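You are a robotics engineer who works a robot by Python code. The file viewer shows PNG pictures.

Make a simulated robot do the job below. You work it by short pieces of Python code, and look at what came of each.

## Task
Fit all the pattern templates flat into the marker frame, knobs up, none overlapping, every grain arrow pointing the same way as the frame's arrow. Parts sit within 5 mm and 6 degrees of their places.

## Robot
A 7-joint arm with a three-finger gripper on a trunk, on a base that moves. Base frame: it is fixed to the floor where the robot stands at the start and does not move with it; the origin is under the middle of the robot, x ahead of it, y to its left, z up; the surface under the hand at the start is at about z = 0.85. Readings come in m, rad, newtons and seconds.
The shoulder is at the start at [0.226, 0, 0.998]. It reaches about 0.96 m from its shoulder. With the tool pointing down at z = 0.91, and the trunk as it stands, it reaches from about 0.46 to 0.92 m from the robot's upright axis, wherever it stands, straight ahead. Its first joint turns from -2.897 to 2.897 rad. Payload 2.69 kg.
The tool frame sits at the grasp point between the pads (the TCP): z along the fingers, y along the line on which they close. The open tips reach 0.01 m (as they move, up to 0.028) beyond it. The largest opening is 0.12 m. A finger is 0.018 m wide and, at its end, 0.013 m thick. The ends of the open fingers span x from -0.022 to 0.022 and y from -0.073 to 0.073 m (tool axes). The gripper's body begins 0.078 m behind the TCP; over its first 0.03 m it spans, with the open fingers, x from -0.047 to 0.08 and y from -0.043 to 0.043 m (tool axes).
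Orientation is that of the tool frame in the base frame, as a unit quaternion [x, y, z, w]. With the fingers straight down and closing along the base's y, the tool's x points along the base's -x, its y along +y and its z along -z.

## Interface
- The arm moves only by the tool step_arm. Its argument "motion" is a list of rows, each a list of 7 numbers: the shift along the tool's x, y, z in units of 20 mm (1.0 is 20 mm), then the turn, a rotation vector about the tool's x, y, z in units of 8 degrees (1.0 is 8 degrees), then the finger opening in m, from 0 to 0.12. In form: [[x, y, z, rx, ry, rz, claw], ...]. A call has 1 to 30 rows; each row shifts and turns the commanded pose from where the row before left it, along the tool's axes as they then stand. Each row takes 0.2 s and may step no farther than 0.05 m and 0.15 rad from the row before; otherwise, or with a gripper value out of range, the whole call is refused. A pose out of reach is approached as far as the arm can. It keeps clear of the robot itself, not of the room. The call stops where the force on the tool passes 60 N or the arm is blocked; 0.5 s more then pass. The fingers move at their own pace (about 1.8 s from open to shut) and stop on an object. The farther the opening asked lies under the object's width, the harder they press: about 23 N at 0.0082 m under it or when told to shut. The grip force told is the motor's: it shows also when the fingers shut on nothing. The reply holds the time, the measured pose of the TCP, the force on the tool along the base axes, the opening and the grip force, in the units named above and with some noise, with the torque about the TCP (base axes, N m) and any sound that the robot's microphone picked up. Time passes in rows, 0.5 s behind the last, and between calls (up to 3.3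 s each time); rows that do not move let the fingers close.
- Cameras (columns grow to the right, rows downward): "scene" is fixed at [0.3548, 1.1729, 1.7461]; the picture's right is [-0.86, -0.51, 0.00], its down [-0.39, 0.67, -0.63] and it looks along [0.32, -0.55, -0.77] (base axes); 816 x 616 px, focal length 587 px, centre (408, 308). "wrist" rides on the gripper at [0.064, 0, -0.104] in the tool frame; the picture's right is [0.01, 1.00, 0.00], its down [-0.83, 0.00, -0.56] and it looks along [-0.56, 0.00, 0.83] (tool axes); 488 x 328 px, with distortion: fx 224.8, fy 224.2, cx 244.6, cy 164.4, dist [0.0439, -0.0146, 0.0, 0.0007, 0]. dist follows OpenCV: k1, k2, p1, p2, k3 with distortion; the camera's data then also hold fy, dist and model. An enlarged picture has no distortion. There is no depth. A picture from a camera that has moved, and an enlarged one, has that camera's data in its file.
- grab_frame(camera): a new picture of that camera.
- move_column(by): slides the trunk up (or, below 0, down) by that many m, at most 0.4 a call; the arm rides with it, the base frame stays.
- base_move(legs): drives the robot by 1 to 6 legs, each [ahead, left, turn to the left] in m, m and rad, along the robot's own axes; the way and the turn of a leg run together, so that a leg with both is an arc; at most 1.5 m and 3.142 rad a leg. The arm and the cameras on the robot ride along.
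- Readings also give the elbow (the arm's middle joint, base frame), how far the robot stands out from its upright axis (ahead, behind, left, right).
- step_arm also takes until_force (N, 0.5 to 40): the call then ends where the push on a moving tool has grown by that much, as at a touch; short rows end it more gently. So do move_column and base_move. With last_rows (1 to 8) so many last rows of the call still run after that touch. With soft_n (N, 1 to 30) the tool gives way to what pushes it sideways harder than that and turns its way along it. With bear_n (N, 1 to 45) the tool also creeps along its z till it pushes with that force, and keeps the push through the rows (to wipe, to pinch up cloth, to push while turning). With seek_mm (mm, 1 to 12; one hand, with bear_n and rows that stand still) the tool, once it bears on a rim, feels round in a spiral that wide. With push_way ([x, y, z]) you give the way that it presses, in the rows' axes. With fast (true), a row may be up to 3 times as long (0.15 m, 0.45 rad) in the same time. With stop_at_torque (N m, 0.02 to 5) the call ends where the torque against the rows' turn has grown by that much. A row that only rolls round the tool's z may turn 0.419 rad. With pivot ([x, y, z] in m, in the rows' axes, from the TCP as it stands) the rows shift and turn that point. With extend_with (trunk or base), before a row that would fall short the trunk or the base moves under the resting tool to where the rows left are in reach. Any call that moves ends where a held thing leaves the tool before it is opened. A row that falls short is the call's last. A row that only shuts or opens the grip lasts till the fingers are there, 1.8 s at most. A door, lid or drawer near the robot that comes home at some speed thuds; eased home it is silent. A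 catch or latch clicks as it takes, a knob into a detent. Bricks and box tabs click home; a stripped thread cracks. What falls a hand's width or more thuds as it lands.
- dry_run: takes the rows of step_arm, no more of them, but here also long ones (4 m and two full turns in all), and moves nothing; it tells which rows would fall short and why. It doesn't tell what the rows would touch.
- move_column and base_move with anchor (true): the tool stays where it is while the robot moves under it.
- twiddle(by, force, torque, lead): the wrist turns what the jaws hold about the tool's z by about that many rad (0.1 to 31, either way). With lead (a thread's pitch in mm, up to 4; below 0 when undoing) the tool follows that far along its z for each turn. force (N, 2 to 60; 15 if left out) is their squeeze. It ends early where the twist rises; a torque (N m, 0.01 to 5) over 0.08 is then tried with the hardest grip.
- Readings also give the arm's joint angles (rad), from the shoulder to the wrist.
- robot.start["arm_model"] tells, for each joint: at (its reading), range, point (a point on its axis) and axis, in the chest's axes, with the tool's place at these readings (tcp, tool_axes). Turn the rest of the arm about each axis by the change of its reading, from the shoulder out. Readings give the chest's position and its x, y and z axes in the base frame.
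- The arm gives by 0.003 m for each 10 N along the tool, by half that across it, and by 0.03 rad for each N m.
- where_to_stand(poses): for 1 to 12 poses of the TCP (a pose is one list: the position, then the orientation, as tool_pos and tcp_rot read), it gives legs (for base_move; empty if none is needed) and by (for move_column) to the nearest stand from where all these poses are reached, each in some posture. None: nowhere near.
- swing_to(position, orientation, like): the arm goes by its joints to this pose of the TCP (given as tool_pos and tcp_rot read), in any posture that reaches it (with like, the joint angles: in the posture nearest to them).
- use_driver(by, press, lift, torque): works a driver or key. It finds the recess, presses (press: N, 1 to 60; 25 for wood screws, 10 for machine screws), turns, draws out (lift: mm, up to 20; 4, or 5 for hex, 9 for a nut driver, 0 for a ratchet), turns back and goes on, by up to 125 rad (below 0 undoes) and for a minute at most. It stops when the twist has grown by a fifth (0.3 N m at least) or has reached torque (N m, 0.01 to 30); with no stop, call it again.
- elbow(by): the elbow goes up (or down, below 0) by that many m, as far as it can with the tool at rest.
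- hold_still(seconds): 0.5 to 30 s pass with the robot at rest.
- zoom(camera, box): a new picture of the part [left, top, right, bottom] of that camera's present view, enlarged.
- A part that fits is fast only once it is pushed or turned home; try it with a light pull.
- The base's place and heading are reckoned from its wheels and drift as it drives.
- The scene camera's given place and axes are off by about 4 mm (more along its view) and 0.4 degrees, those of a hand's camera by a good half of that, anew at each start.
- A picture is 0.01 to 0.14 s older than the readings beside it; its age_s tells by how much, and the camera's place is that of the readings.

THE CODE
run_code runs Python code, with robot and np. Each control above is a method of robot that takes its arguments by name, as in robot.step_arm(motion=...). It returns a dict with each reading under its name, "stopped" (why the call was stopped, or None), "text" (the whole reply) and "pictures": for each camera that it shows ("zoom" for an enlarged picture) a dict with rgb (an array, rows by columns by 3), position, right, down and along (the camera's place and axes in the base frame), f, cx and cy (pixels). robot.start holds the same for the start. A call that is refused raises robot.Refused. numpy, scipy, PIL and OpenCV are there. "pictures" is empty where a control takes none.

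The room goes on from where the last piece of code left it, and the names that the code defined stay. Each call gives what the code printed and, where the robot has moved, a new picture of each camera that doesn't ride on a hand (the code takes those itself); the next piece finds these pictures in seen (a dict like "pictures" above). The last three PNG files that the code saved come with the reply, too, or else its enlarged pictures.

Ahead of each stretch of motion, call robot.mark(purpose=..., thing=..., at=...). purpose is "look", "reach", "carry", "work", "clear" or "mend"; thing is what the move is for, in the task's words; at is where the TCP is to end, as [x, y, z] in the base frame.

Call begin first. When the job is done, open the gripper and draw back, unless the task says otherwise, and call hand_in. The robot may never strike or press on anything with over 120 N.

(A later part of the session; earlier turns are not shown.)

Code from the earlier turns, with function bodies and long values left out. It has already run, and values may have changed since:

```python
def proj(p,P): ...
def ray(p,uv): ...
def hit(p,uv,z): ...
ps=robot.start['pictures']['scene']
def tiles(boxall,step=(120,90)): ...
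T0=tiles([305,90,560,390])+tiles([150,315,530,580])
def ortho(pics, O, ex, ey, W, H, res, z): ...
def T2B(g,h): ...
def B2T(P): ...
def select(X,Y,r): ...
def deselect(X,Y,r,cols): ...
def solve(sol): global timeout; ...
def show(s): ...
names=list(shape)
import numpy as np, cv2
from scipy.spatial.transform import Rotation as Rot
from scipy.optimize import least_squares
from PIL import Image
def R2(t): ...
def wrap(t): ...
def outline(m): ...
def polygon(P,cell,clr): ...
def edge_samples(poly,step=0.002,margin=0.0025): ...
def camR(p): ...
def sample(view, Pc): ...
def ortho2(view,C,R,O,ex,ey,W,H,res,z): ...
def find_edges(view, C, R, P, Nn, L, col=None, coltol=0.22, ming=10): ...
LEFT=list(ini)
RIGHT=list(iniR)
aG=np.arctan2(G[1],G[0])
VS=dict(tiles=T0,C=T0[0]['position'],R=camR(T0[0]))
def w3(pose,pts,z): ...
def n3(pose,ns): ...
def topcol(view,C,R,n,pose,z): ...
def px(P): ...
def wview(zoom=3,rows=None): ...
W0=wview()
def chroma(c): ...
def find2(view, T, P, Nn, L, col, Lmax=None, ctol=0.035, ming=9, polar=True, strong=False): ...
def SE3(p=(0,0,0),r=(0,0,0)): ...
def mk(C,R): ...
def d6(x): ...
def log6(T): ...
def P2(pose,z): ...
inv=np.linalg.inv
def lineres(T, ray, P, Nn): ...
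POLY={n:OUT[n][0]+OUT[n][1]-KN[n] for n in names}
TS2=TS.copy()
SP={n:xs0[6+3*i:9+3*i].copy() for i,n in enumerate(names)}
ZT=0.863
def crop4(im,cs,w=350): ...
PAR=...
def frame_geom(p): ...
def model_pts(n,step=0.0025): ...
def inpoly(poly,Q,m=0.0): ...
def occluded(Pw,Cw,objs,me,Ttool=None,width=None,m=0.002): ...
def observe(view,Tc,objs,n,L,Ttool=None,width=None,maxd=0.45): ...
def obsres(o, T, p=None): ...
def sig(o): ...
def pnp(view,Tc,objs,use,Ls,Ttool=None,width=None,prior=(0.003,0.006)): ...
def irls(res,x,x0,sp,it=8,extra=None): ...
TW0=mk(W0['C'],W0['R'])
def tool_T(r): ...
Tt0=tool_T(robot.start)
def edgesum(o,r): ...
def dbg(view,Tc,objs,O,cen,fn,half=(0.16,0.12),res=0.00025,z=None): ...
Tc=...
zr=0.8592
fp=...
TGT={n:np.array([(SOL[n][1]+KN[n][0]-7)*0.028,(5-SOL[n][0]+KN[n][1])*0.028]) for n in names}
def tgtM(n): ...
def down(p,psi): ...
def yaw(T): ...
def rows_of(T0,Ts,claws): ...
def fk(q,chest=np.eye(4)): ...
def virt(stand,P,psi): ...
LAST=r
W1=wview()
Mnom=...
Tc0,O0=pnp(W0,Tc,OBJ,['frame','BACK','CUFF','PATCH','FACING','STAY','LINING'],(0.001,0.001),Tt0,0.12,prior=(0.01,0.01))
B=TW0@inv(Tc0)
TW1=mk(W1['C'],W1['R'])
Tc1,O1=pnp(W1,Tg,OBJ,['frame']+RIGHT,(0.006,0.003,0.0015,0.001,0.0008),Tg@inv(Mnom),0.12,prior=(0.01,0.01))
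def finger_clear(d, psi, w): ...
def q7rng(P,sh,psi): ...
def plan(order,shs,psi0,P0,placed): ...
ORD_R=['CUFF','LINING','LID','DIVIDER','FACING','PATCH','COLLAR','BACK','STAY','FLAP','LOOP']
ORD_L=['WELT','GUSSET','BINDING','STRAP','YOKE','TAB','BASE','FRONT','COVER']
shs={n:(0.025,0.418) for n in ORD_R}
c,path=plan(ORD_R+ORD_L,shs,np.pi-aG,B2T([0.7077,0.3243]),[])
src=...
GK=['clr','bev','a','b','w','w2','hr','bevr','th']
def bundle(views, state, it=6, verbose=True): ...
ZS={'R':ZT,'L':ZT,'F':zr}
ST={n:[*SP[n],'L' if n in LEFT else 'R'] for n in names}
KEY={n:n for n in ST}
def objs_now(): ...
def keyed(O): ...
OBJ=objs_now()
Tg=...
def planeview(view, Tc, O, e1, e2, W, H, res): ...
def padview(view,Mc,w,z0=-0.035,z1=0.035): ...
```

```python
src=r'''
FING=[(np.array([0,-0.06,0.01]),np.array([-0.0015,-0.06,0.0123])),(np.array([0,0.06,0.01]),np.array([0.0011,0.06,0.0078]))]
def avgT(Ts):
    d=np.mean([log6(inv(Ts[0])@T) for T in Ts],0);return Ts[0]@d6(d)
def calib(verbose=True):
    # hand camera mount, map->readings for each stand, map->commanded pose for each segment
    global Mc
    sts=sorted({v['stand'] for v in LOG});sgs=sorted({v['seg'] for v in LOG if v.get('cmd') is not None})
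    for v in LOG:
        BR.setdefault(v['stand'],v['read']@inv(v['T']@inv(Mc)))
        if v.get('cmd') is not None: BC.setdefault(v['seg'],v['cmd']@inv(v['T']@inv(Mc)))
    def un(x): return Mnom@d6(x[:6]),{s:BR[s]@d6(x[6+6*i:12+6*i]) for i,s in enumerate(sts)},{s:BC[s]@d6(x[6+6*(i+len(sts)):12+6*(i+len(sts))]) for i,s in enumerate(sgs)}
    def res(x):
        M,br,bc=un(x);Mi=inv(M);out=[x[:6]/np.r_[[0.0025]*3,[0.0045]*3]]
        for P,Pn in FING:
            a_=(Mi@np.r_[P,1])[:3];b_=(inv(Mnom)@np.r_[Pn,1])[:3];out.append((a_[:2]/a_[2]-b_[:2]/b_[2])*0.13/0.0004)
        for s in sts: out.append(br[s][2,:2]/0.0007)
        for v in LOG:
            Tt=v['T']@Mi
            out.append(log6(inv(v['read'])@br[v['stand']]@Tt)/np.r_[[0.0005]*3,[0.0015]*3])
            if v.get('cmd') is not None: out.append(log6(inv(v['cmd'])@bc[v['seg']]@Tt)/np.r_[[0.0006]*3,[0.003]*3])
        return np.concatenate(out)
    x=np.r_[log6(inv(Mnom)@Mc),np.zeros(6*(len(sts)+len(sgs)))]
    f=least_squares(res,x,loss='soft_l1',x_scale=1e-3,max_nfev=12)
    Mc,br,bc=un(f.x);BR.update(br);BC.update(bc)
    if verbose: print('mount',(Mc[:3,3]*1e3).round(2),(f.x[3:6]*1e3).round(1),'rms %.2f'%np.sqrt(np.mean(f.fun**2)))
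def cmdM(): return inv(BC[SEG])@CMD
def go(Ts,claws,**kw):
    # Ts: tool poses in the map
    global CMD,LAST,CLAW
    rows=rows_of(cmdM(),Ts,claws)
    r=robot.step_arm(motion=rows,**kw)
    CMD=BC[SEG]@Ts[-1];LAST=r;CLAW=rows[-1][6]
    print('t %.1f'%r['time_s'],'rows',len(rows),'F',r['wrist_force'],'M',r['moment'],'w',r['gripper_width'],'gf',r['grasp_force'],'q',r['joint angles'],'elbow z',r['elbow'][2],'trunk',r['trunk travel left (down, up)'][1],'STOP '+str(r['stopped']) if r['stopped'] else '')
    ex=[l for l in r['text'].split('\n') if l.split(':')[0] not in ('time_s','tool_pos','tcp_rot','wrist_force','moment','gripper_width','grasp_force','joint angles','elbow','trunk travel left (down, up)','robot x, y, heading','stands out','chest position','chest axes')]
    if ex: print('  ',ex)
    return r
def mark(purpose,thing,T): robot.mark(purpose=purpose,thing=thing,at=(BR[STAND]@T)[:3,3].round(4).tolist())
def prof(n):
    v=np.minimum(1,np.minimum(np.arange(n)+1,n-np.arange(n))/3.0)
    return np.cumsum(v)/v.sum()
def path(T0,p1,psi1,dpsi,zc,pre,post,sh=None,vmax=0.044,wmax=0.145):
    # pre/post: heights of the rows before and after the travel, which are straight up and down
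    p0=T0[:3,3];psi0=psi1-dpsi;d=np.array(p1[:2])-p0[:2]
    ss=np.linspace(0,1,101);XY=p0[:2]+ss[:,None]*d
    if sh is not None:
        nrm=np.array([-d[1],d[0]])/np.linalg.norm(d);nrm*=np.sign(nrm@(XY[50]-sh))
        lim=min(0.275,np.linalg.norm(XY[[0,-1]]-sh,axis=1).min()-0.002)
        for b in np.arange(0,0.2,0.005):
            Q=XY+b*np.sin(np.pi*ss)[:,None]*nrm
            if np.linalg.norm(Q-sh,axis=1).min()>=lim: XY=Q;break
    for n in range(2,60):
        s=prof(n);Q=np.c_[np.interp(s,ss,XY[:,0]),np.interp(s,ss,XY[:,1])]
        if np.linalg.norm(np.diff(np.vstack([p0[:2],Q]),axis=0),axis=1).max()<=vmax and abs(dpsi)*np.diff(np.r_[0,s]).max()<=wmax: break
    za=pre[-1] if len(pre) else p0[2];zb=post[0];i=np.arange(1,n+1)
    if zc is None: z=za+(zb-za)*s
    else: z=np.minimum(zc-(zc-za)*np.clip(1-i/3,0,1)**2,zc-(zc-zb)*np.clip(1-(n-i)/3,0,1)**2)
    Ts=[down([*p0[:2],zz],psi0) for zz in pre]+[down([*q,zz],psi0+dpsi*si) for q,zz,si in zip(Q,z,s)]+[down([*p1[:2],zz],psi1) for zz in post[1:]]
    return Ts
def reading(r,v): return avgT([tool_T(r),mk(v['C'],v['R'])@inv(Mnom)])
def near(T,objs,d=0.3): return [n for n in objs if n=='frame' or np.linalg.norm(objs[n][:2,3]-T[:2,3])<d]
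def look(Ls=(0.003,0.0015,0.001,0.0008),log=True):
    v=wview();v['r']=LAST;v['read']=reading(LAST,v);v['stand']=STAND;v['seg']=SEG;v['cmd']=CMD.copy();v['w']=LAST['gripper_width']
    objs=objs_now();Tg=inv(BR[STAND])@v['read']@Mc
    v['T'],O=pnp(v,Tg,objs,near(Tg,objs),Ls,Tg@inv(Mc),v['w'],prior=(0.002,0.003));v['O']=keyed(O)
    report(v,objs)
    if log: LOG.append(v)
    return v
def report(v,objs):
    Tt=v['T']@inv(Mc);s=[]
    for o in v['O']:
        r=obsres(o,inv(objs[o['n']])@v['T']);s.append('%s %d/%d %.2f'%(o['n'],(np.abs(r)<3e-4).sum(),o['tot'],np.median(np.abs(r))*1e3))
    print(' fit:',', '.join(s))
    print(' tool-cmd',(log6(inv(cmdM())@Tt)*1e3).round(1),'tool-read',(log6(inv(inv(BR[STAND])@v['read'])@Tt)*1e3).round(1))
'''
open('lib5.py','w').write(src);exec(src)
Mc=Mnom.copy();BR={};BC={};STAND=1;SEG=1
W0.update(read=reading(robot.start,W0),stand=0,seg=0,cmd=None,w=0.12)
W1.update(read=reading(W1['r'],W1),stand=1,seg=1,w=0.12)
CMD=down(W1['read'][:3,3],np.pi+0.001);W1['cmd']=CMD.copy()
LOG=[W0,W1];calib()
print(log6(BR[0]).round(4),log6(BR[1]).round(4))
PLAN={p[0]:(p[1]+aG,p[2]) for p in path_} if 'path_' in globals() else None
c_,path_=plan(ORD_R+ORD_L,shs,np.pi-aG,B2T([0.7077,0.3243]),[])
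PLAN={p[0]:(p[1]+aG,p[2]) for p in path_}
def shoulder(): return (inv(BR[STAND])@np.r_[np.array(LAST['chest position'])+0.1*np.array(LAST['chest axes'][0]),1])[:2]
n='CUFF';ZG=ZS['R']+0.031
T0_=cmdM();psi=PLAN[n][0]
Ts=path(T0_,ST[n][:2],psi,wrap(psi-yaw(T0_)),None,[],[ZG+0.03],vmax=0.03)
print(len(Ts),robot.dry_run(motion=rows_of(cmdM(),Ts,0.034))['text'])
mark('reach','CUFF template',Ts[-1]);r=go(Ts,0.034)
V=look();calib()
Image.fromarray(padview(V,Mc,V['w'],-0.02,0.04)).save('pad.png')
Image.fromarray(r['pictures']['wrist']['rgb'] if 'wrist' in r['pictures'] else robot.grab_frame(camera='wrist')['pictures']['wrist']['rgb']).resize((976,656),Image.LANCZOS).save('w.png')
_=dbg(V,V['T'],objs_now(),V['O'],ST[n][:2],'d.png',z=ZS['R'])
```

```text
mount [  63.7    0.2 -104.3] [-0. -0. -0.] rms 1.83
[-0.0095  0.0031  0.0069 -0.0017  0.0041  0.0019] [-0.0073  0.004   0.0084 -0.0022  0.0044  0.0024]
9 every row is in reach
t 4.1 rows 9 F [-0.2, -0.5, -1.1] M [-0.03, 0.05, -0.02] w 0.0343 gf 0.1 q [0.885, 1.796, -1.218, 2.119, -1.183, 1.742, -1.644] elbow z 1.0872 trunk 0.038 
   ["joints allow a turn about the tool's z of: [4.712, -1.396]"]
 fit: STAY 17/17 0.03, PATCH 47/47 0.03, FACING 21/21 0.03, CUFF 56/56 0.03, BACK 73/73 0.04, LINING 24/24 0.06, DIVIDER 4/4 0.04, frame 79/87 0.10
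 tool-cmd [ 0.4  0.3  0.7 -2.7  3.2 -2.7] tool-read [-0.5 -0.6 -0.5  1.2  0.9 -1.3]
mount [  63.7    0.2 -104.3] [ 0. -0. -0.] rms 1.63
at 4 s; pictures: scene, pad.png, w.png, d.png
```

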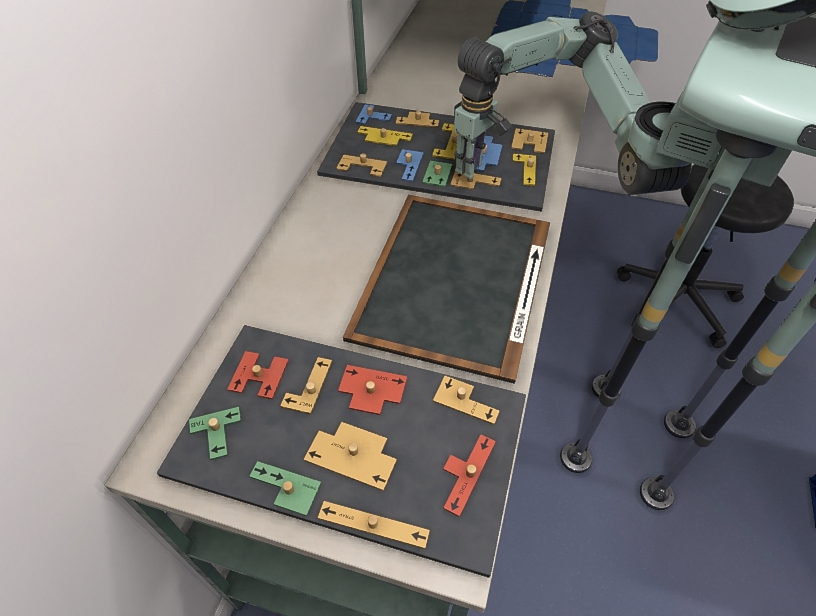

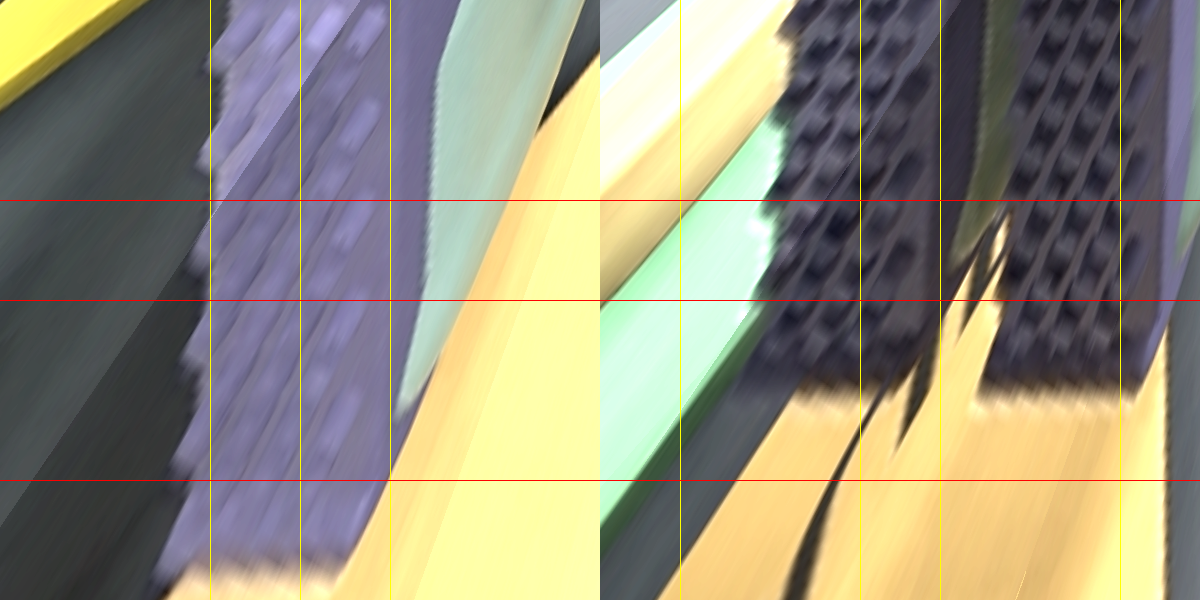

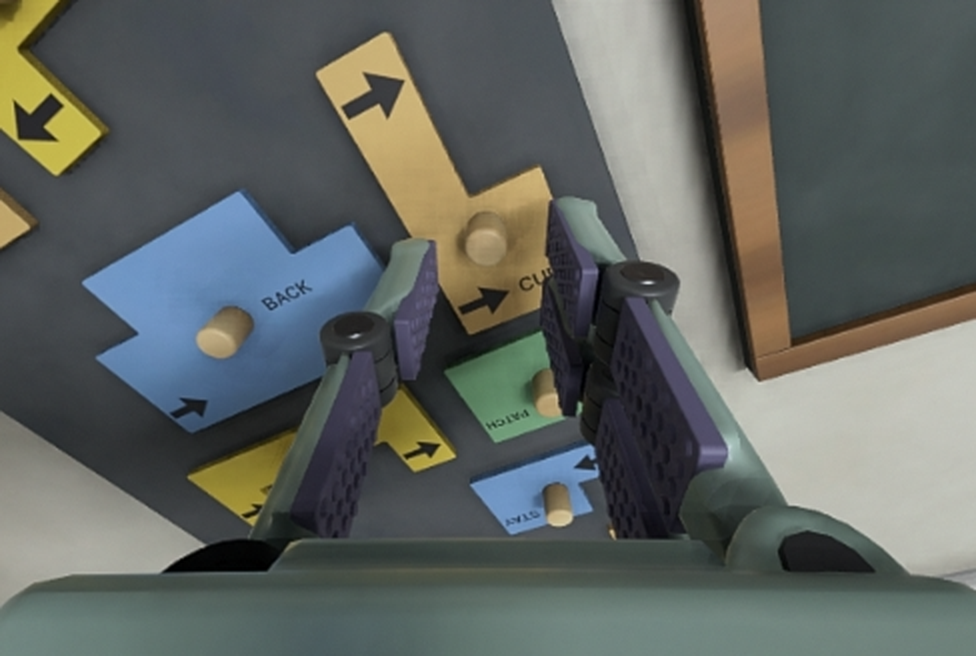

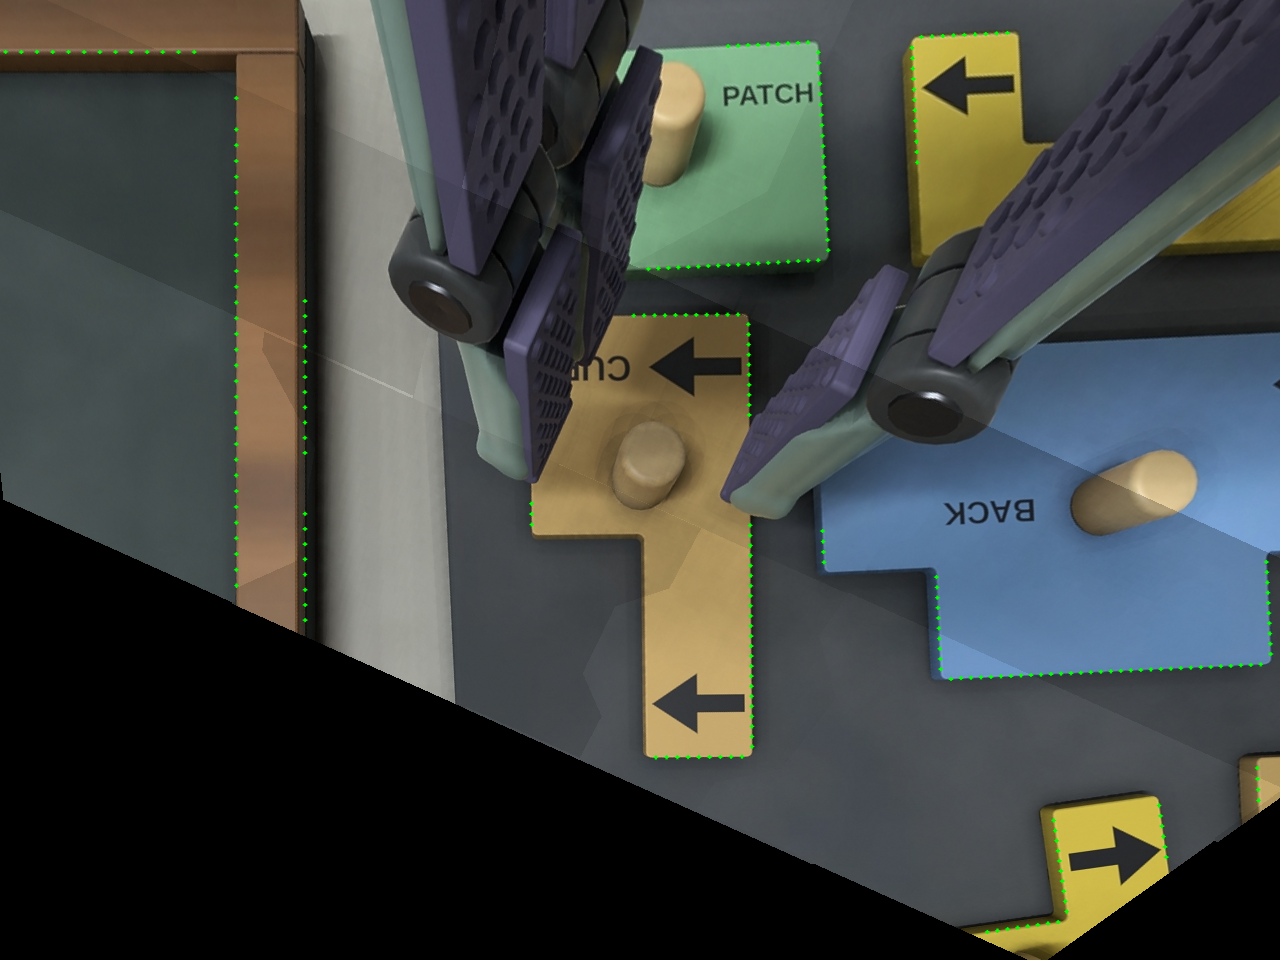

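```python
s=open('lib5.py').read()
s=s.replace("""    f=least_squares(res,x,loss='soft_l1',x_scale=1e-3,max_nfev=12)
    Mc,br,bc=un(f.x);BR.update(br);BC.update(bc)
    if verbose: print('mount',(Mc[:3,3]*1e3).round(2),(f.x[3:6]*1e3).round(1),'rms %.2f'%np.sqrt(np.mean(f.fun**2)))""",
"""    for _ in range(3):
        r=res(x);J=np.stack([(res(x+1e-6*e)-r)/1e-6 for e in np.eye(len(x))],1);w=1/np.sqrt(1+(r/2)**2)
        H=J.T@(w[:,None]*J)+np.eye(len(x));x=x-np.linalg.solve(H,J.T@(w*r))
    Mc,br,bc=un(x);BR.update(br);BC.update(bc)
    if verbose: print('mount',(Mc[:3,3]*1e3).round(2),(x[3:6]*1e3).round(1),'sd',(np.sqrt(np.diag(inv(H)))[:6]*1e3).round(1),'rms %.2f'%np.sqrt(np.mean(res(x)**2)))""")
open('lib5.py','w').write(s);exec(s)
calib()
print(log6(BR[1]).round(4),log6(BC[1]).round(4))
report(V,objs_now())
Tt=V['T']@inv(Mc)
print('knob in tool',(inv(Tt)@np.r_[ST['CUFF'][:2],ZS['R'],1])[:3].round(4),'tool z axis',Tt[:3,2].round(4))
print((inv(Tt)@np.r_[ST['CUFF'][:2],ZS['R'],1])[:3].round(4))
ims=[planeview(V,Mc,np.array([-0.04,-0.045,z]),np.array([0,1.,0]),np.array([1.,0,0]),900,800,1e-4) for z in (0.027,)]
im=ims[0].copy()
for y in (-V['w']/2,0,V['w']/2): cv2.line(im,(int(450+y*1e4),0),(int(450+y*1e4),800),(255,255,0),1)
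for x in (-22,-9,-4,4,9,22): cv2.line(im,(0,400+x*10),(900,400+x*10),(255,0,0),1)
Image.fromarray(im).save('pad.png')
```

```text
mount [  64.25   -1.03 -104.07] [-3.5  0.3  2.6] sd [0.4 0.3 0.6 1.  1.5 2.1] rms 1.92
[-0.0042  0.0074  0.0045  0.      0.0001 -0.0004] [-0.0029  0.0056  0.0046 -0.0023 -0.0012 -0.0017]
 fit: STAY 17/17 0.03, PATCH 47/47 0.03, FACING 21/21 0.03, CUFF 56/56 0.03, BACK 73/73 0.04, LINING 24/24 0.06, DIVIDER 4/4 0.04, frame 79/87 0.10
 tool-cmd [-0.   0.   0.1 -1.5  1.7 -1.3] tool-read [-0.4 -0.2 -0.2 -0.   0.7 -0.5]
knob in tool [-0.0006 -0.0016  0.0603] tool z axis [-0.0064  0.0023 -1.    ]
[-0.0006 -0.0016  0.0603]
at 4 s; pictures: pad.png
```

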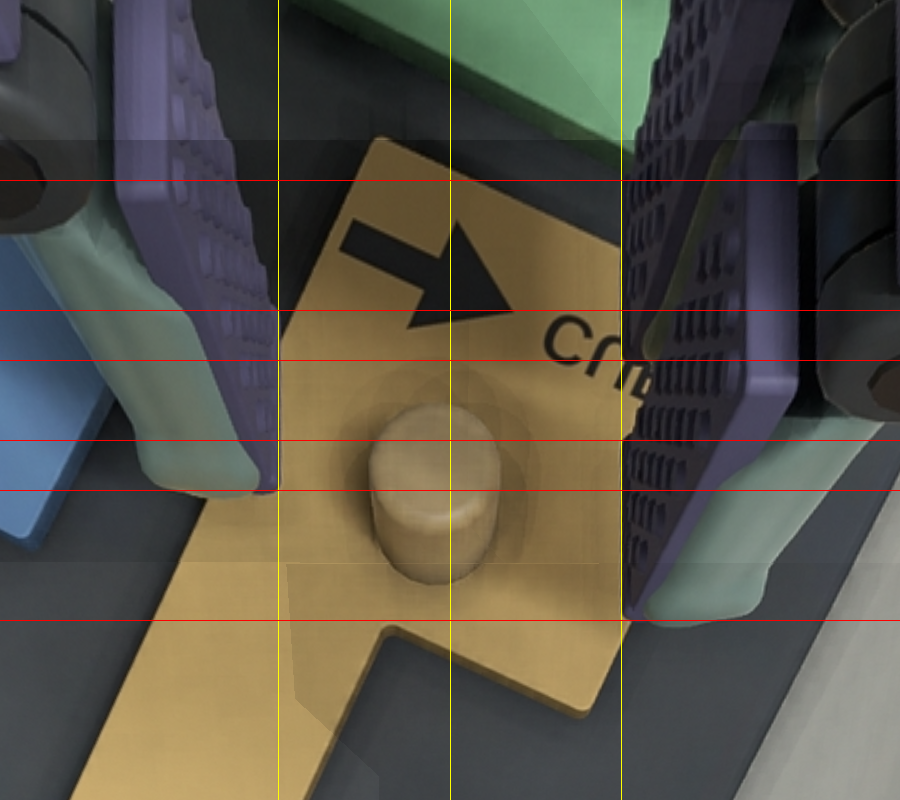

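```python
ZG=ZS['R']+0.0305
n='CUFF';psi=PLAN[n][0];p=ST[n][:2]
Ts=[down([*p,ZG+dz],psi) for dz in (0.022,0.010,0.003,0.0)]
mark('reach','CUFF template',Ts[-1])
r=go(Ts+[Ts[-1]],[0.034]*4+[0.007])
src=r'''
def fit_held(v,n,Tp0,Ls=(0.003,0.0015,0.001,0.0007),prior=(0.003,0.003,0.0005,0.008,0.008,0.05)):
    objs=objs_now();x=np.zeros(6);Tt=v['T']@inv(Mc)
    for L in Ls:
        objs[n]=Tp0@d6(x);o=observe(v,v['T'],objs,n,L,Tt,v['w'])
        if o is None: print('held template not seen');return Tp0,None
        s=np.sqrt(sig(o)**2+(L*0.25*(L>0.0008))**2)
        x,sd,r,H=irls(lambda x: obsres(o,inv(Tp0@d6(x))@v['T'])/s,x,np.zeros(6),np.array(prior))
    r=r*s
    print(' held',n,'%d/%d mad %.2f'%((np.abs(r)<3e-4).sum(),o['tot'],np.median(np.abs(r))*1e3),'edges',sorted(set(o['ids'][np.abs(r)<3e-4].tolist())),'d',(x*1e3).round(1),'sd',(sd*1e3).round(2))
    return Tp0@d6(x),o
'''
open('lib6.py','w').write(src);exec(src)
Tp0=objs_now()[n];KEY[n]=None
V=look((0.0015,0.001,0.0008));calib()
Tp,o=fit_held(V,n,Tp0)
HELD=inv(V['T']@inv(Mc))@Tp;print(HELD[:3,3].round(4))
ob=objs_now();ob[n]=Tp
Image.fromarray(robot.zoom(camera='wrist',box=[160,80,330,200])['pictures']['zoom']['rgb']).resize((976,656),Image.LANCZOS).save('w.png')
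_=dbg(V,V['T'],ob,V['O']+[o],ST[n][:2],'d.png',half=(0.12,0.09),z=ZS['R'])
```

```text
t 6.3 rows 5 F [0.9, -0.3, -0.3] M [0.01, 0.01, 0.01] w 0.014 gf 14.8 q [0.895, 1.761, -1.274, 2.164, -1.25, 1.702, -1.628] elbow z 1.0765 trunk 0.038 
   ["joints allow a turn about the tool's z of: [4.712, -1.396]"]
 fit: PATCH 24/24 0.07, FACING 7/7 0.05, BACK 44/44 0.03, LINING 9/9 0.01, frame 63/81 0.04
 tool-cmd [-0.1 -0.4 -0.2 -0.9 -4.7  1.7] tool-read [ 1.   0.2 -0.6 -0.8 -1.1 -0.2]
mount [  64.29   -1.16 -104.06] [-3.8  1.1  1.9] sd [0.3 0.3 0.6 0.9 1.4 1.9] rms 0.57
 held CUFF 39/39 mad 0.01 edges [0, 1, 2, 4] d [ 0.2 -0.  -0.  -0.7  0.   0.8] sd [0.14 0.06 0.18 4.02 7.55 2.29]
[0.0003 0.0005 0.0307]
at 6 s; pictures: scene, w.png, d.png
```

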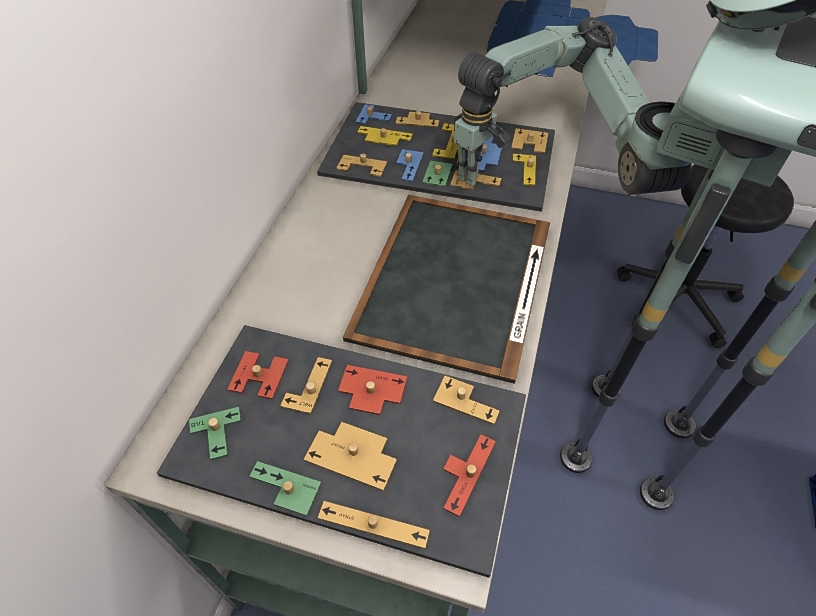

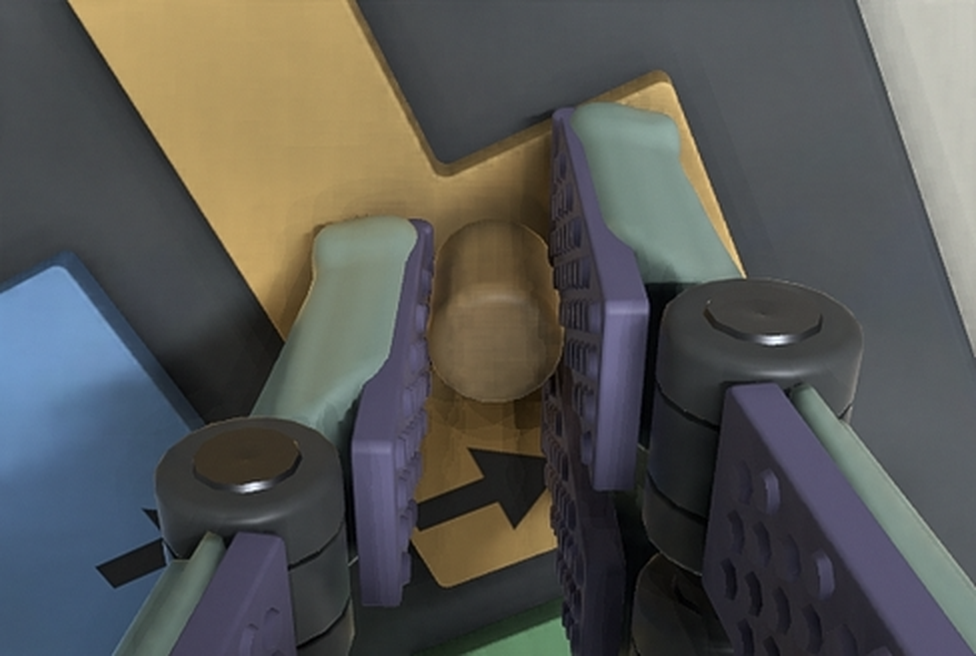

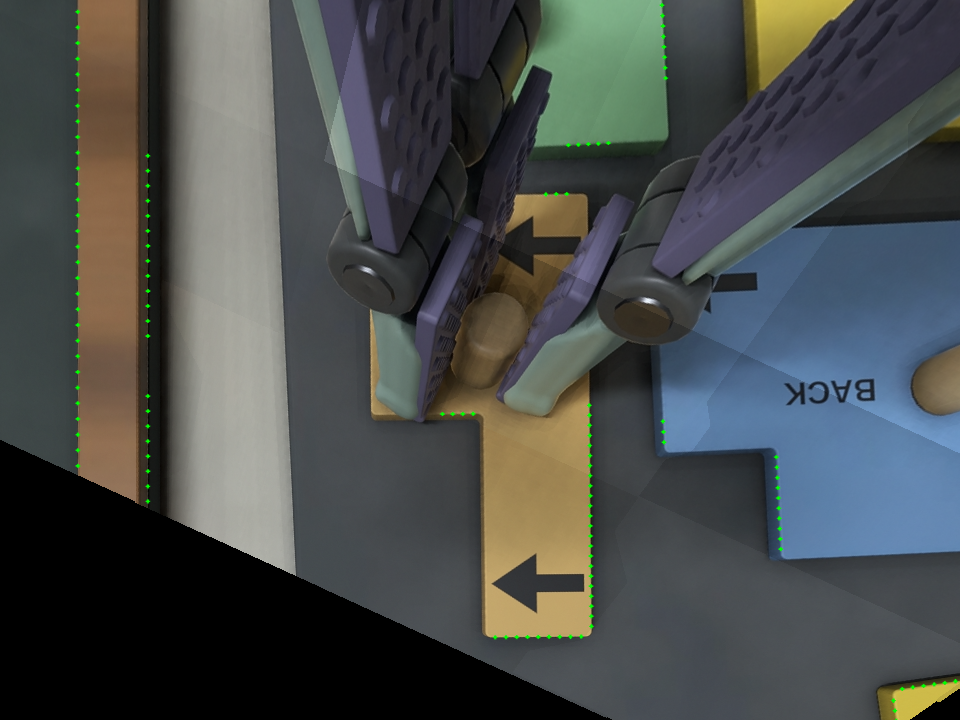

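```python
s=open('lib3.py').read()
s=s.replace("if not coarse: k&=~face|(ws>0.0012)","if not coarse: k&=~face|(ws>np.minimum(0.0012,3.2*np.linalg.norm(Pc,axis=1)/view['tiles'][0]['f']))")
s=s.replace("PAR=dict(","PAR0=dict(")
open('lib3.py','w').write(s);exec(s)
src=r'''
def zfloor(): return ZS['F']-PAR['hr']
def slot(n,dz=0.0):
    f=ST['frame'];q=np.array(f[:2])+R2(f[2])@TGT[n]
    return P2([*q,f[2]],zfloor()+PAR['th']+dz)
def inframe(n,T):
    e=inv(slot(n))@T;poly=polygon(POLY[n],PAR['cell'],PAR['clr']);P=np.c_[poly,0*poly[:,0]]
    d=P@e[:3,:3].T+e[:3,3]-P
    return '%s off %s mm, %.2f deg, worst corner %.2f mm, corner heights %.1f..%.1f'%(n,(e[:2,3]*1e3).round(2),np.degrees(yaw(e)),np.abs(d[:,:2]).max()*1e3,d[:,2].min()*1e3,d[:,2].max()*1e3)
def carry(n,hov=0.010):
    T0=cmdM();Tg=slot(n,hov)@inv(HELD);z0=T0[2,3];z1=Tg[2,3]
    dpsi=PLAN[n][1];dpsi+=wrap(yaw(Tg)-yaw(T0)-dpsi)
    Ts=path(T0,Tg[:2,3],yaw(Tg),dpsi,z0+0.05,[z0+0.008,z0+0.028],[z1+0.026,z1+0.009,z1],sh=shoulder())
    parts=[Ts] if len(Ts)<=30 else [Ts[:len(Ts)-30],Ts[len(Ts)-30:]]
    if len(Ts)<=30:
        d=robot.dry_run(motion=rows_of(T0,Ts,CLAW))['text']
        if 'every row' not in d: print(d);raise SystemExit
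    mark('carry',n+' template',slot(n)@inv(HELD))
    for P in parts:
        r=go(P,CLAW)
        if r['stopped']: raise SystemExit
    return r
def look_held(n,Ls=(0.003,0.0015,0.001,0.0008),fn='d.png',hl=(0.003,0.0015,0.001,0.0007),v=None):
    global HELD,V,TP
    if v is None:
        v=wview();v['r']=LAST;v['read']=reading(LAST,v);v['stand']=STAND;v['seg']=SEG;v['cmd']=CMD.copy();v['w']=LAST['gripper_width'];new=True
    else: new=False
    objs=objs_now();Tt=inv(BR[STAND])@v['read'];Tg=Tt@Mc;use=near(Tg,objs)
    v['T']=Tg;Tp,o=fit_held(v,n,Tt@HELD,hl,prior=(0.001,0.001,0.0004,0.01,0.01,0.03));objs[n]=Tp;rel=inv(Tg)@Tp
    v['T'],O=pnp(v,Tg,objs,use,Ls,Tt,v['w'],prior=(0.001,0.002));v['O']=keyed(O)
    TP=v['T']@rel;objs[n]=TP;report(v,objs)
    if new: LOG.append(v)
    HELD=inv(Mc)@rel;V=v;v['held']=(n,o,rel)
    print(' ',inframe(n,TP))
    if fn: dbg(v,v['T'],objs,v['O']+[o],slot(n)[:2,3],fn,half=(0.13,0.1),z=TP[2,3])
    return v
'''
open('lib7.py','w').write(src);exec(src)
r=carry('CUFF')
V=look_held('CUFF');calib()
```

```text
t 12.3 rows 28 F [-0.4, 0.6, -0.1] M [-0.01, 0.0, 0.03] w 0.014 gf 14.3 q [-0.454, 1.908, -1.522, 1.639, -1.229, 1.592, 2.309] elbow z 1.1192 trunk 0.038 
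   ["joints allow a turn about the tool's z of: [0.698, -5.236]"]
 held CUFF 57/60 mad 0.02 edges [0, 1, 2, 4, 5] d [-0.2  0.1 -0.1 -5.7 -9.1 -0.1] sd [0.09 0.07 0.22 4.07 6.52 2.  ]
 fit: YOKE 46/46 0.08, COVER 45/52 0.04, frame 37/61 0.12
 tool-cmd [ 1.3  0.2  1.1  4.1 -0.2  3.4] tool-read [0.7 0.7 0.  2.5 2.3 3.2]
  CUFF off [0.52 1.31] mm, -0.20 deg, worst corner 1.41 mm, corner heights 8.6..9.0
mount [  64.47   -0.82 -104.33] [-3.2  0.3  1.7] sd [0.2 0.3 0.5 0.7 1.  1.3] rms 0.75
at 12 s; pictures: scene, d.png
```

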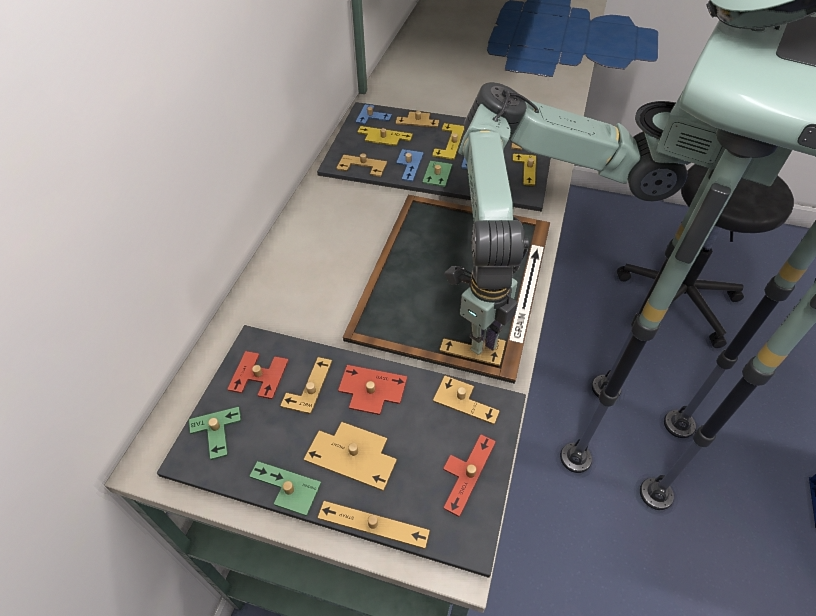

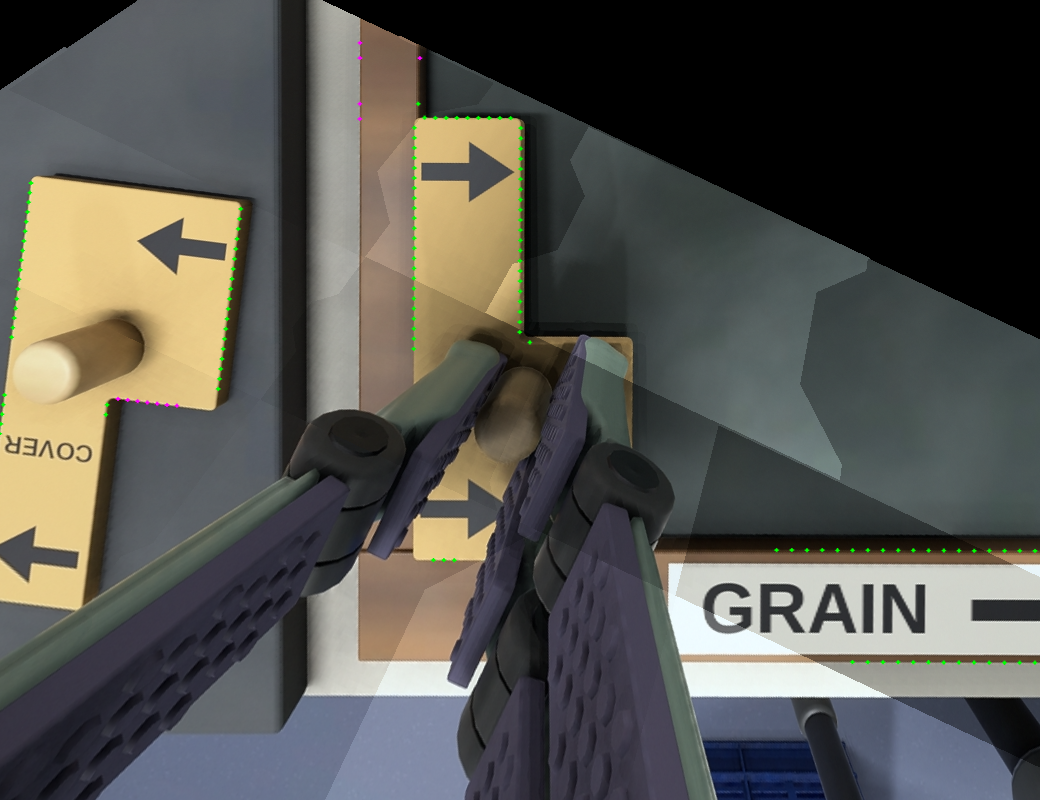

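```python
s=open('lib3.py').read()
s=s.replace("WOOD=np.array([150.,103,65])","WOOD=np.array([145.,103,72])").replace("ctol=np.where(bottom,0.11,0.07)[:,None]","ctol=np.where(bottom,0.11,0.09 if n=='frame' else 0.07)[:,None]")
open('lib3.py','w').write(s);exec(s)
def reobs(v,L,extra={}):
    objs=dict(v.get('objs') and {n:P2(ST[k][:3],ZS[ST[k][3]]) for n,k in v['objs'].items() if k} or objs_now());use=list(objs)
    keys=v.get('objs') or KEY
    if 'held' in v: objs[v['held'][0]]=v['T']@v['held'][2]
    O=[o for o in (observe(v,v['T'],objs,n,L,None if v is VS else v['T']@inv(Mc),v.get('w')) for n in use) if o]
    for o in O: o['key']=keys[o['n']]
    v['O']=O
K0={n:n for n in ST}
for v in [VS]+LOG[:3]: v['objs']=dict(K0)
for v in LOG[3:]: v['objs']=dict(KEY)
for L in (0.0012,0.0008):
    for v in [VS]+LOG: reobs(v,L)
    bundle([VS]+LOG,ST)
calib()
V=look_held('CUFF',v=V,Ls=(0.001,0.0008),hl=(0.001,0.0007))
for o in V['O']: print(o['n'],edgesum(o,obsres(o,inv(objs_now()[o['n']])@V['T'])))
def sview(cen,half=0.11):
    # enlarged scene tiles around a place of the map
    P=np.array([[cen[0]+i*half,cen[1]+j*half,0.86] for i,j in ((1,0),(-1,0),(0,1),(0,-1),(.7,.7),(.7,-.7),(-.7,.7),(-.7,-.7))])
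    uv=proj(ps,P);lo=uv.min(0);hi=uv.max(0)
    nx=max(1,int(np.ceil((hi[0]-lo[0]-12)/124)));ny=max(1,int(np.ceil((hi[1]-lo[1]-10)/93)));c=(lo+hi)/2
    ts=[]
    for j in range(ny):
        for i in range(nx):
            l=float(np.clip(c[0]+(i-(nx-1)/2)*124-68,0,680));t=float(np.clip(c[1]+(j-(ny-1)/2)*93-51.3,0,513))
            ts.append(robot.zoom(camera='scene',box=[l,t,l+136,t+102.67])['pictures']['zoom'])
    return dict(tiles=ts,T=VS['T'].copy(),maxd=3)
def scene_fit(sv,n,Tp0,Ls=(0.002,0.001,0.0007),objs=None):
    objs=objs or objs_now();x=np.zeros(6)
    for L in Ls:
        objs[n]=Tp0@d6(x);o=observe(sv,sv['T'],objs,n,L)
        if o is None: return Tp0,None
        s=np.sqrt(sig(o)**2+(L*0.25*(L>0.0008))**2)
        x,sd,r,H=irls(lambda x: obsres(o,inv(Tp0@d6(x))@sv['T'])/s,x,np.zeros(6),np.array([0.003,0.003,1e-6,1e-6,1e-6,0.05]))
    o['good']=int((np.abs(r*s)<3e-4).sum());o['sd']=sd
    return Tp0@d6(x),o
sv=sview(slot('CUFF')[:2,3],0.08);Tq,o=scene_fit(sv,'CUFF',TP);print('scene:',inframe('CUFF',Tq),o['good'],o['tot'])
ob=objs_now();ob['CUFF']=Tq
_=dbg(sv,sv['T'],ob,[o],slot('CUFF')[:2,3],'s.png',half=(0.1,0.1),z=Tq[2,3])
```

```text
{'clr': 0.7, 'bev': -0.13, 'a': 393.11, 'b': 281.4, 'w': 15.94, 'w2': 29.78, 'hr': 5.65, 'bevr': 0.53, 'th': 4.0} {'R': 0.863, 'L': 0.86297, 'F': 0.86005} mad 0.033 [0.02 0.09 0.13 0.1  0.06 0.03 0.1  0.12 0.3  0.   0.09 0.07]
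{'clr': 0.7, 'bev': -0.13, 'a': 393.2, 'b': 281.46, 'w': 15.88, 'w2': 29.77, 'hr': 5.57, 'bevr': 0.41, 'th': 4.0} {'R': 0.863, 'L': 0.86299, 'F': 0.86} mad 0.032 [0.02 0.09 0.13 0.1  0.06 0.03 0.1  0.12 0.3  0.   0.09 0.07]
mount [  64.46   -0.92 -104.38] [-2.7  0.7  1. ] sd [0.2 0.3 0.5 0.7 1.  1.3] rms 0.66
held template not seen
 fit: YOKE 45/45 0.06, COVER 52/52 0.02, frame 60/78 0.07
 tool-cmd [ 0.3 -0.   0.3  2.  -2.3  0.5] tool-read [ 0.1  0.2 -0.4  0.6  0.9  1.1]
  CUFF off [-89.99  18.98] mm, -176.18 deg, worst corner 146.82 mm, corner heights -230.9..-181.9
Traceback (most recent call last):
  File "code25", line 19, in <module>
    V=look_held('CUFF',v=V,Ls=(0.001,0.0008),hl=(0.001,0.0007))
TypeError: 'NoneType' object is not subscriptable
at 12 s; pictures: none, as the robot has not moved
```

```python
s=open('lib7.py').read().replace("HELD=inv(Mc)@rel","HELD=Mc@rel");open('lib7.py','w').write(s);exec(s)
V=LOG[-1]
HELD=inv(V['T']@inv(Mc))@slot('CUFF',0.009);HELD[2,3]=0.0306;HELD[:3,:3]=down([0,0,0],0)[:3,:3]@Rot.from_rotvec([0,0,yaw(slot('CUFF'))-yaw(V['T']@inv(Mc))]).as_matrix()
V=look_held('CUFF',v=V)
print(HELD[:3,3])
for o in V['O']: print(o['n'],edgesum(o,obsres(o,inv(objs_now()[o['n']])@V['T'])))
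src=r'''
def reobs(v,L):
    keys=v.get('objs') or KEY
    objs={n:P2(ST[k][:3],ZS[ST[k][3]]) for n,k in keys.items() if k};use=list(objs)
    if 'held' in v: objs[v['held'][0]]=v['T']@v['held'][2]
    O=[o for o in (observe(v,v['T'],objs,n,L,None if v is VS else v['T']@inv(Mc),v.get('w')) for n in use) if o]
    for o in O: o['key']=keys[o['n']]
    v['O']=O
def sview(cen,half=0.11):
    P=np.array([[cen[0]+i*half,cen[1]+j*half,0.86] for i,j in ((1,0),(-1,0),(0,1),(0,-1),(.7,.7),(.7,-.7),(-.7,.7),(-.7,-.7))])
    uv=proj(ps,P);lo=uv.min(0);hi=uv.max(0)
    nx=max(1,int(np.ceil((hi[0]-lo[0]-12)/124)));ny=max(1,int(np.ceil((hi[1]-lo[1]-10)/93)));c=(lo+hi)/2
    ts=[]
    for j in range(ny):
        for i in range(nx):
            l=float(np.clip(c[0]+(i-(nx-1)/2)*124-68,0,680));t=float(np.clip(c[1]+(j-(ny-1)/2)*93-51.3,0,513))
            ts.append(robot.zoom(camera='scene',box=[l,t,l+136,t+102.67])['pictures']['zoom'])
    return dict(tiles=ts,T=VS['T'].copy(),maxd=3)
def scene_fit(sv,n,Tp0,Ls=(0.002,0.001,0.0007),objs=None):
    objs=objs or objs_now();x=np.zeros(6)
    for L in Ls:
        objs[n]=Tp0@d6(x);o=observe(sv,sv['T'],objs,n,L)
        if o is None: return Tp0,None
        s=np.sqrt(sig(o)**2+(L*0.25*(L>0.0008))**2)
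        x,sd,r,H=irls(lambda x: obsres(o,inv(Tp0@d6(x))@sv['T'])/s,x,np.zeros(6),np.array([0.003,0.003,1e-6,1e-6,1e-6,0.05]))
    o['good']=int((np.abs(r*s)<3e-4).sum());o['sd']=sd
    return Tp0@d6(x),o
'''
open('lib8.py','w').write(src);exec(src)
sv=sview(slot('CUFF')[:2,3],0.08);Tq,o=scene_fit(sv,'CUFF',TP);print('scene:',inframe('CUFF',Tq),o['good'],o['tot'])
ob=objs_now();ob['CUFF']=Tq
_=dbg(sv,sv['T'],ob,[o],slot('CUFF')[:2,3],'s.png',half=(0.1,0.1),z=Tq[2,3])
```

```text
held CUFF 57/60 mad 0.02 edges [0, 1, 2, 4, 5] d [ 0.4  1.7 -0.  -2.3 -8.6 -1.5] sd [0.09 0.08 0.23 4.19 6.66 2.03]
 fit: YOKE 45/45 0.06, COVER 52/52 0.02, frame 61/61 0.07
 tool-cmd [ 0.3 -0.   0.3  2.1 -2.2  0.6] tool-read [ 0.1  0.2 -0.4  0.6  1.   1.2]
  CUFF off [0.39 1.65] mm, -0.09 deg, worst corner 1.69 mm, corner heights 9.1..9.6
[0.00057844 0.00049663 0.03064283]
YOKE [(0, 15, 0.03), (1, 10, 0.1), (2, 7, -0.05), (3, 8, 0.12), (4, 5, 0.06)]
COVER [(1, 2, -0.02), (2, 7, 0.26), (3, 19, 0.01), (5, 24, 0.0)]
frame [(0, 4, -0.16), (3, 20, 0.08), (4, 21, -0.02), (7, 16, 0.07)]
scene: CUFF off [1.48 2.15] mm, -0.24 deg, worst corner 2.27 mm, corner heights 9.1..9.6 98 123
at 12 s; pictures: d.png, s.png
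```

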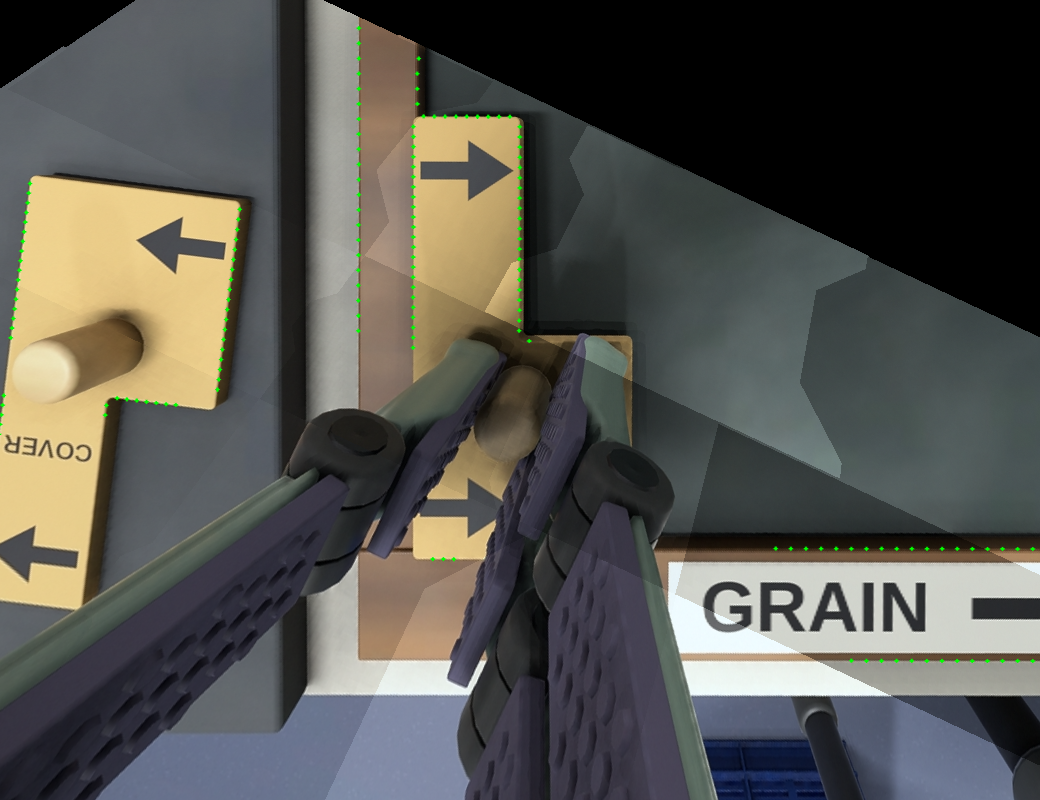

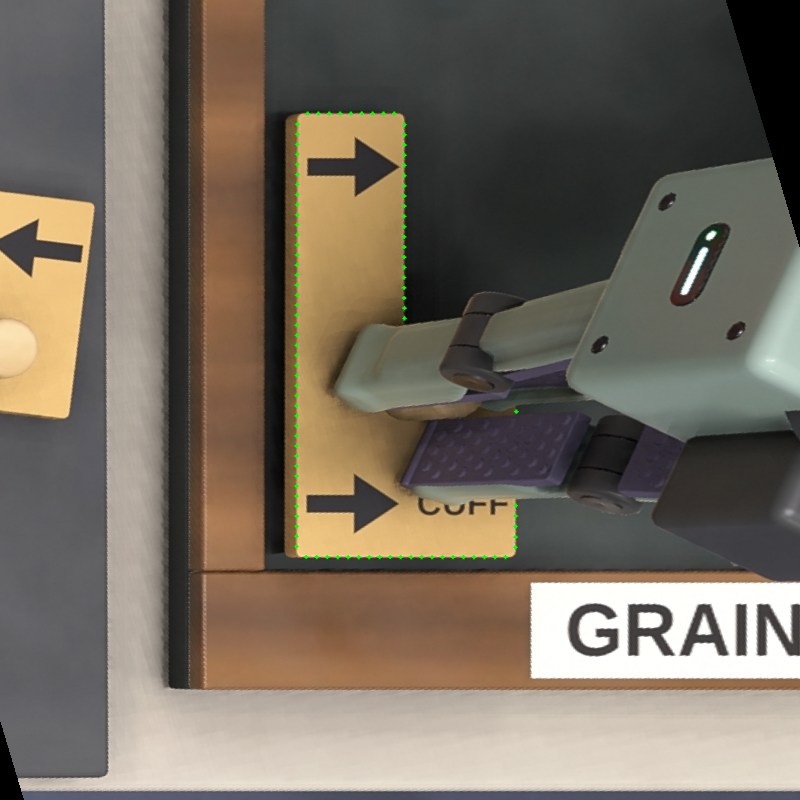

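```python
print(sv['tiles'][0]['position'],sv['tiles'][0]['along'],T0[0]['position'],T0[0]['along'])
sv=sview(slot('CUFF')[:2,3],0.2)
ob=objs_now();ob['CUFF']=Tq
for n in ('frame','COVER','BASE','WELT','YOKE'):
    o=observe(sv,sv['T'],ob,n,0.0015 if n=='frame' else 0.001)
    if o: print(n,edgesum(o,obsres(o,inv(ob[n])@sv['T'])))
oS=observe(sv,sv['T'],ob,'CUFF',0.0007);oW=V['held'][1]
def res(x):
    T=inv(TP@d6(x));return np.r_[obsres(oS,T@sv['T'])/sig(oS),obsres(oW,T@V['T'])/sig(oW)]
x,sd,r_,H=irls(res,np.zeros(6),np.zeros(6),np.array([0.003,0.003,0.003,0.03,0.03,0.05]),it=15)
print((x*1e3).round(2),(sd*1e3).round(2),inframe('CUFF',TP@d6(x)))
print(edgesum(oS,obsres(oS,inv(TP@d6(x))@sv['T'])),edgesum(oW,obsres(oW,inv(TP@d6(x))@V['T'])))
print(POLY['CUFF'])
Image.fromarray(robot.zoom(camera='wrist',box=[160,80,330,200])['pictures']['zoom']['rgb']).resize((976,656),Image.LANCZOS).save('w.png')
```

```text
[0.3548 1.1729 1.7461] [ 0.3197 -0.5455 -0.7748] [0.3548 1.1729 1.7461] [ 0.3197 -0.5455 -0.7748]
frame [(0, 68, 0.03), (2, 45, -0.21), (3, 56, -0.11), (4, 68, 0.02), (6, 37, 0.08), (7, 67, -0.0)]
COVER [(1, 21, -0.01), (3, 20, -0.01), (4, 20, 0.04), (5, 43, -0.02)]
BASE [(1, 2, -0.08), (2, 8, -0.02), (3, 20, -0.03), (5, 10, -0.03), (7, 42, -0.03)]
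YOKE [(0, 19, -0.01), (1, 5, -0.05), (2, 3, -0.0), (7, 9, -0.03)]
[ 0.42  0.49  0.92  5.1  -0.3   0.62] [0.05 0.04 0.08 1.74 2.39 1.2 ] CUFF off [0.81 2.14] mm, -0.05 deg, worst corner 2.17 mm, corner heights 10.0..10.5
[(0, 9, 0.13), (1, 43, -0.02), (2, 20, 0.02), (3, 6, -0.09), (5, 20, -0.01)] [(0, 9, -0.58), (1, 23, -0.09), (2, 3, -0.02), (4, 1, -0.29), (5, 21, -0.17)]
[[ 0.   2.5]
 [-1.   2.5]
 [-1.  -1.5]
 [ 1.  -1.5]
 [ 1.   0.5]
 [ 0.   0.5]]
at 12 s; pictures: w.png
```

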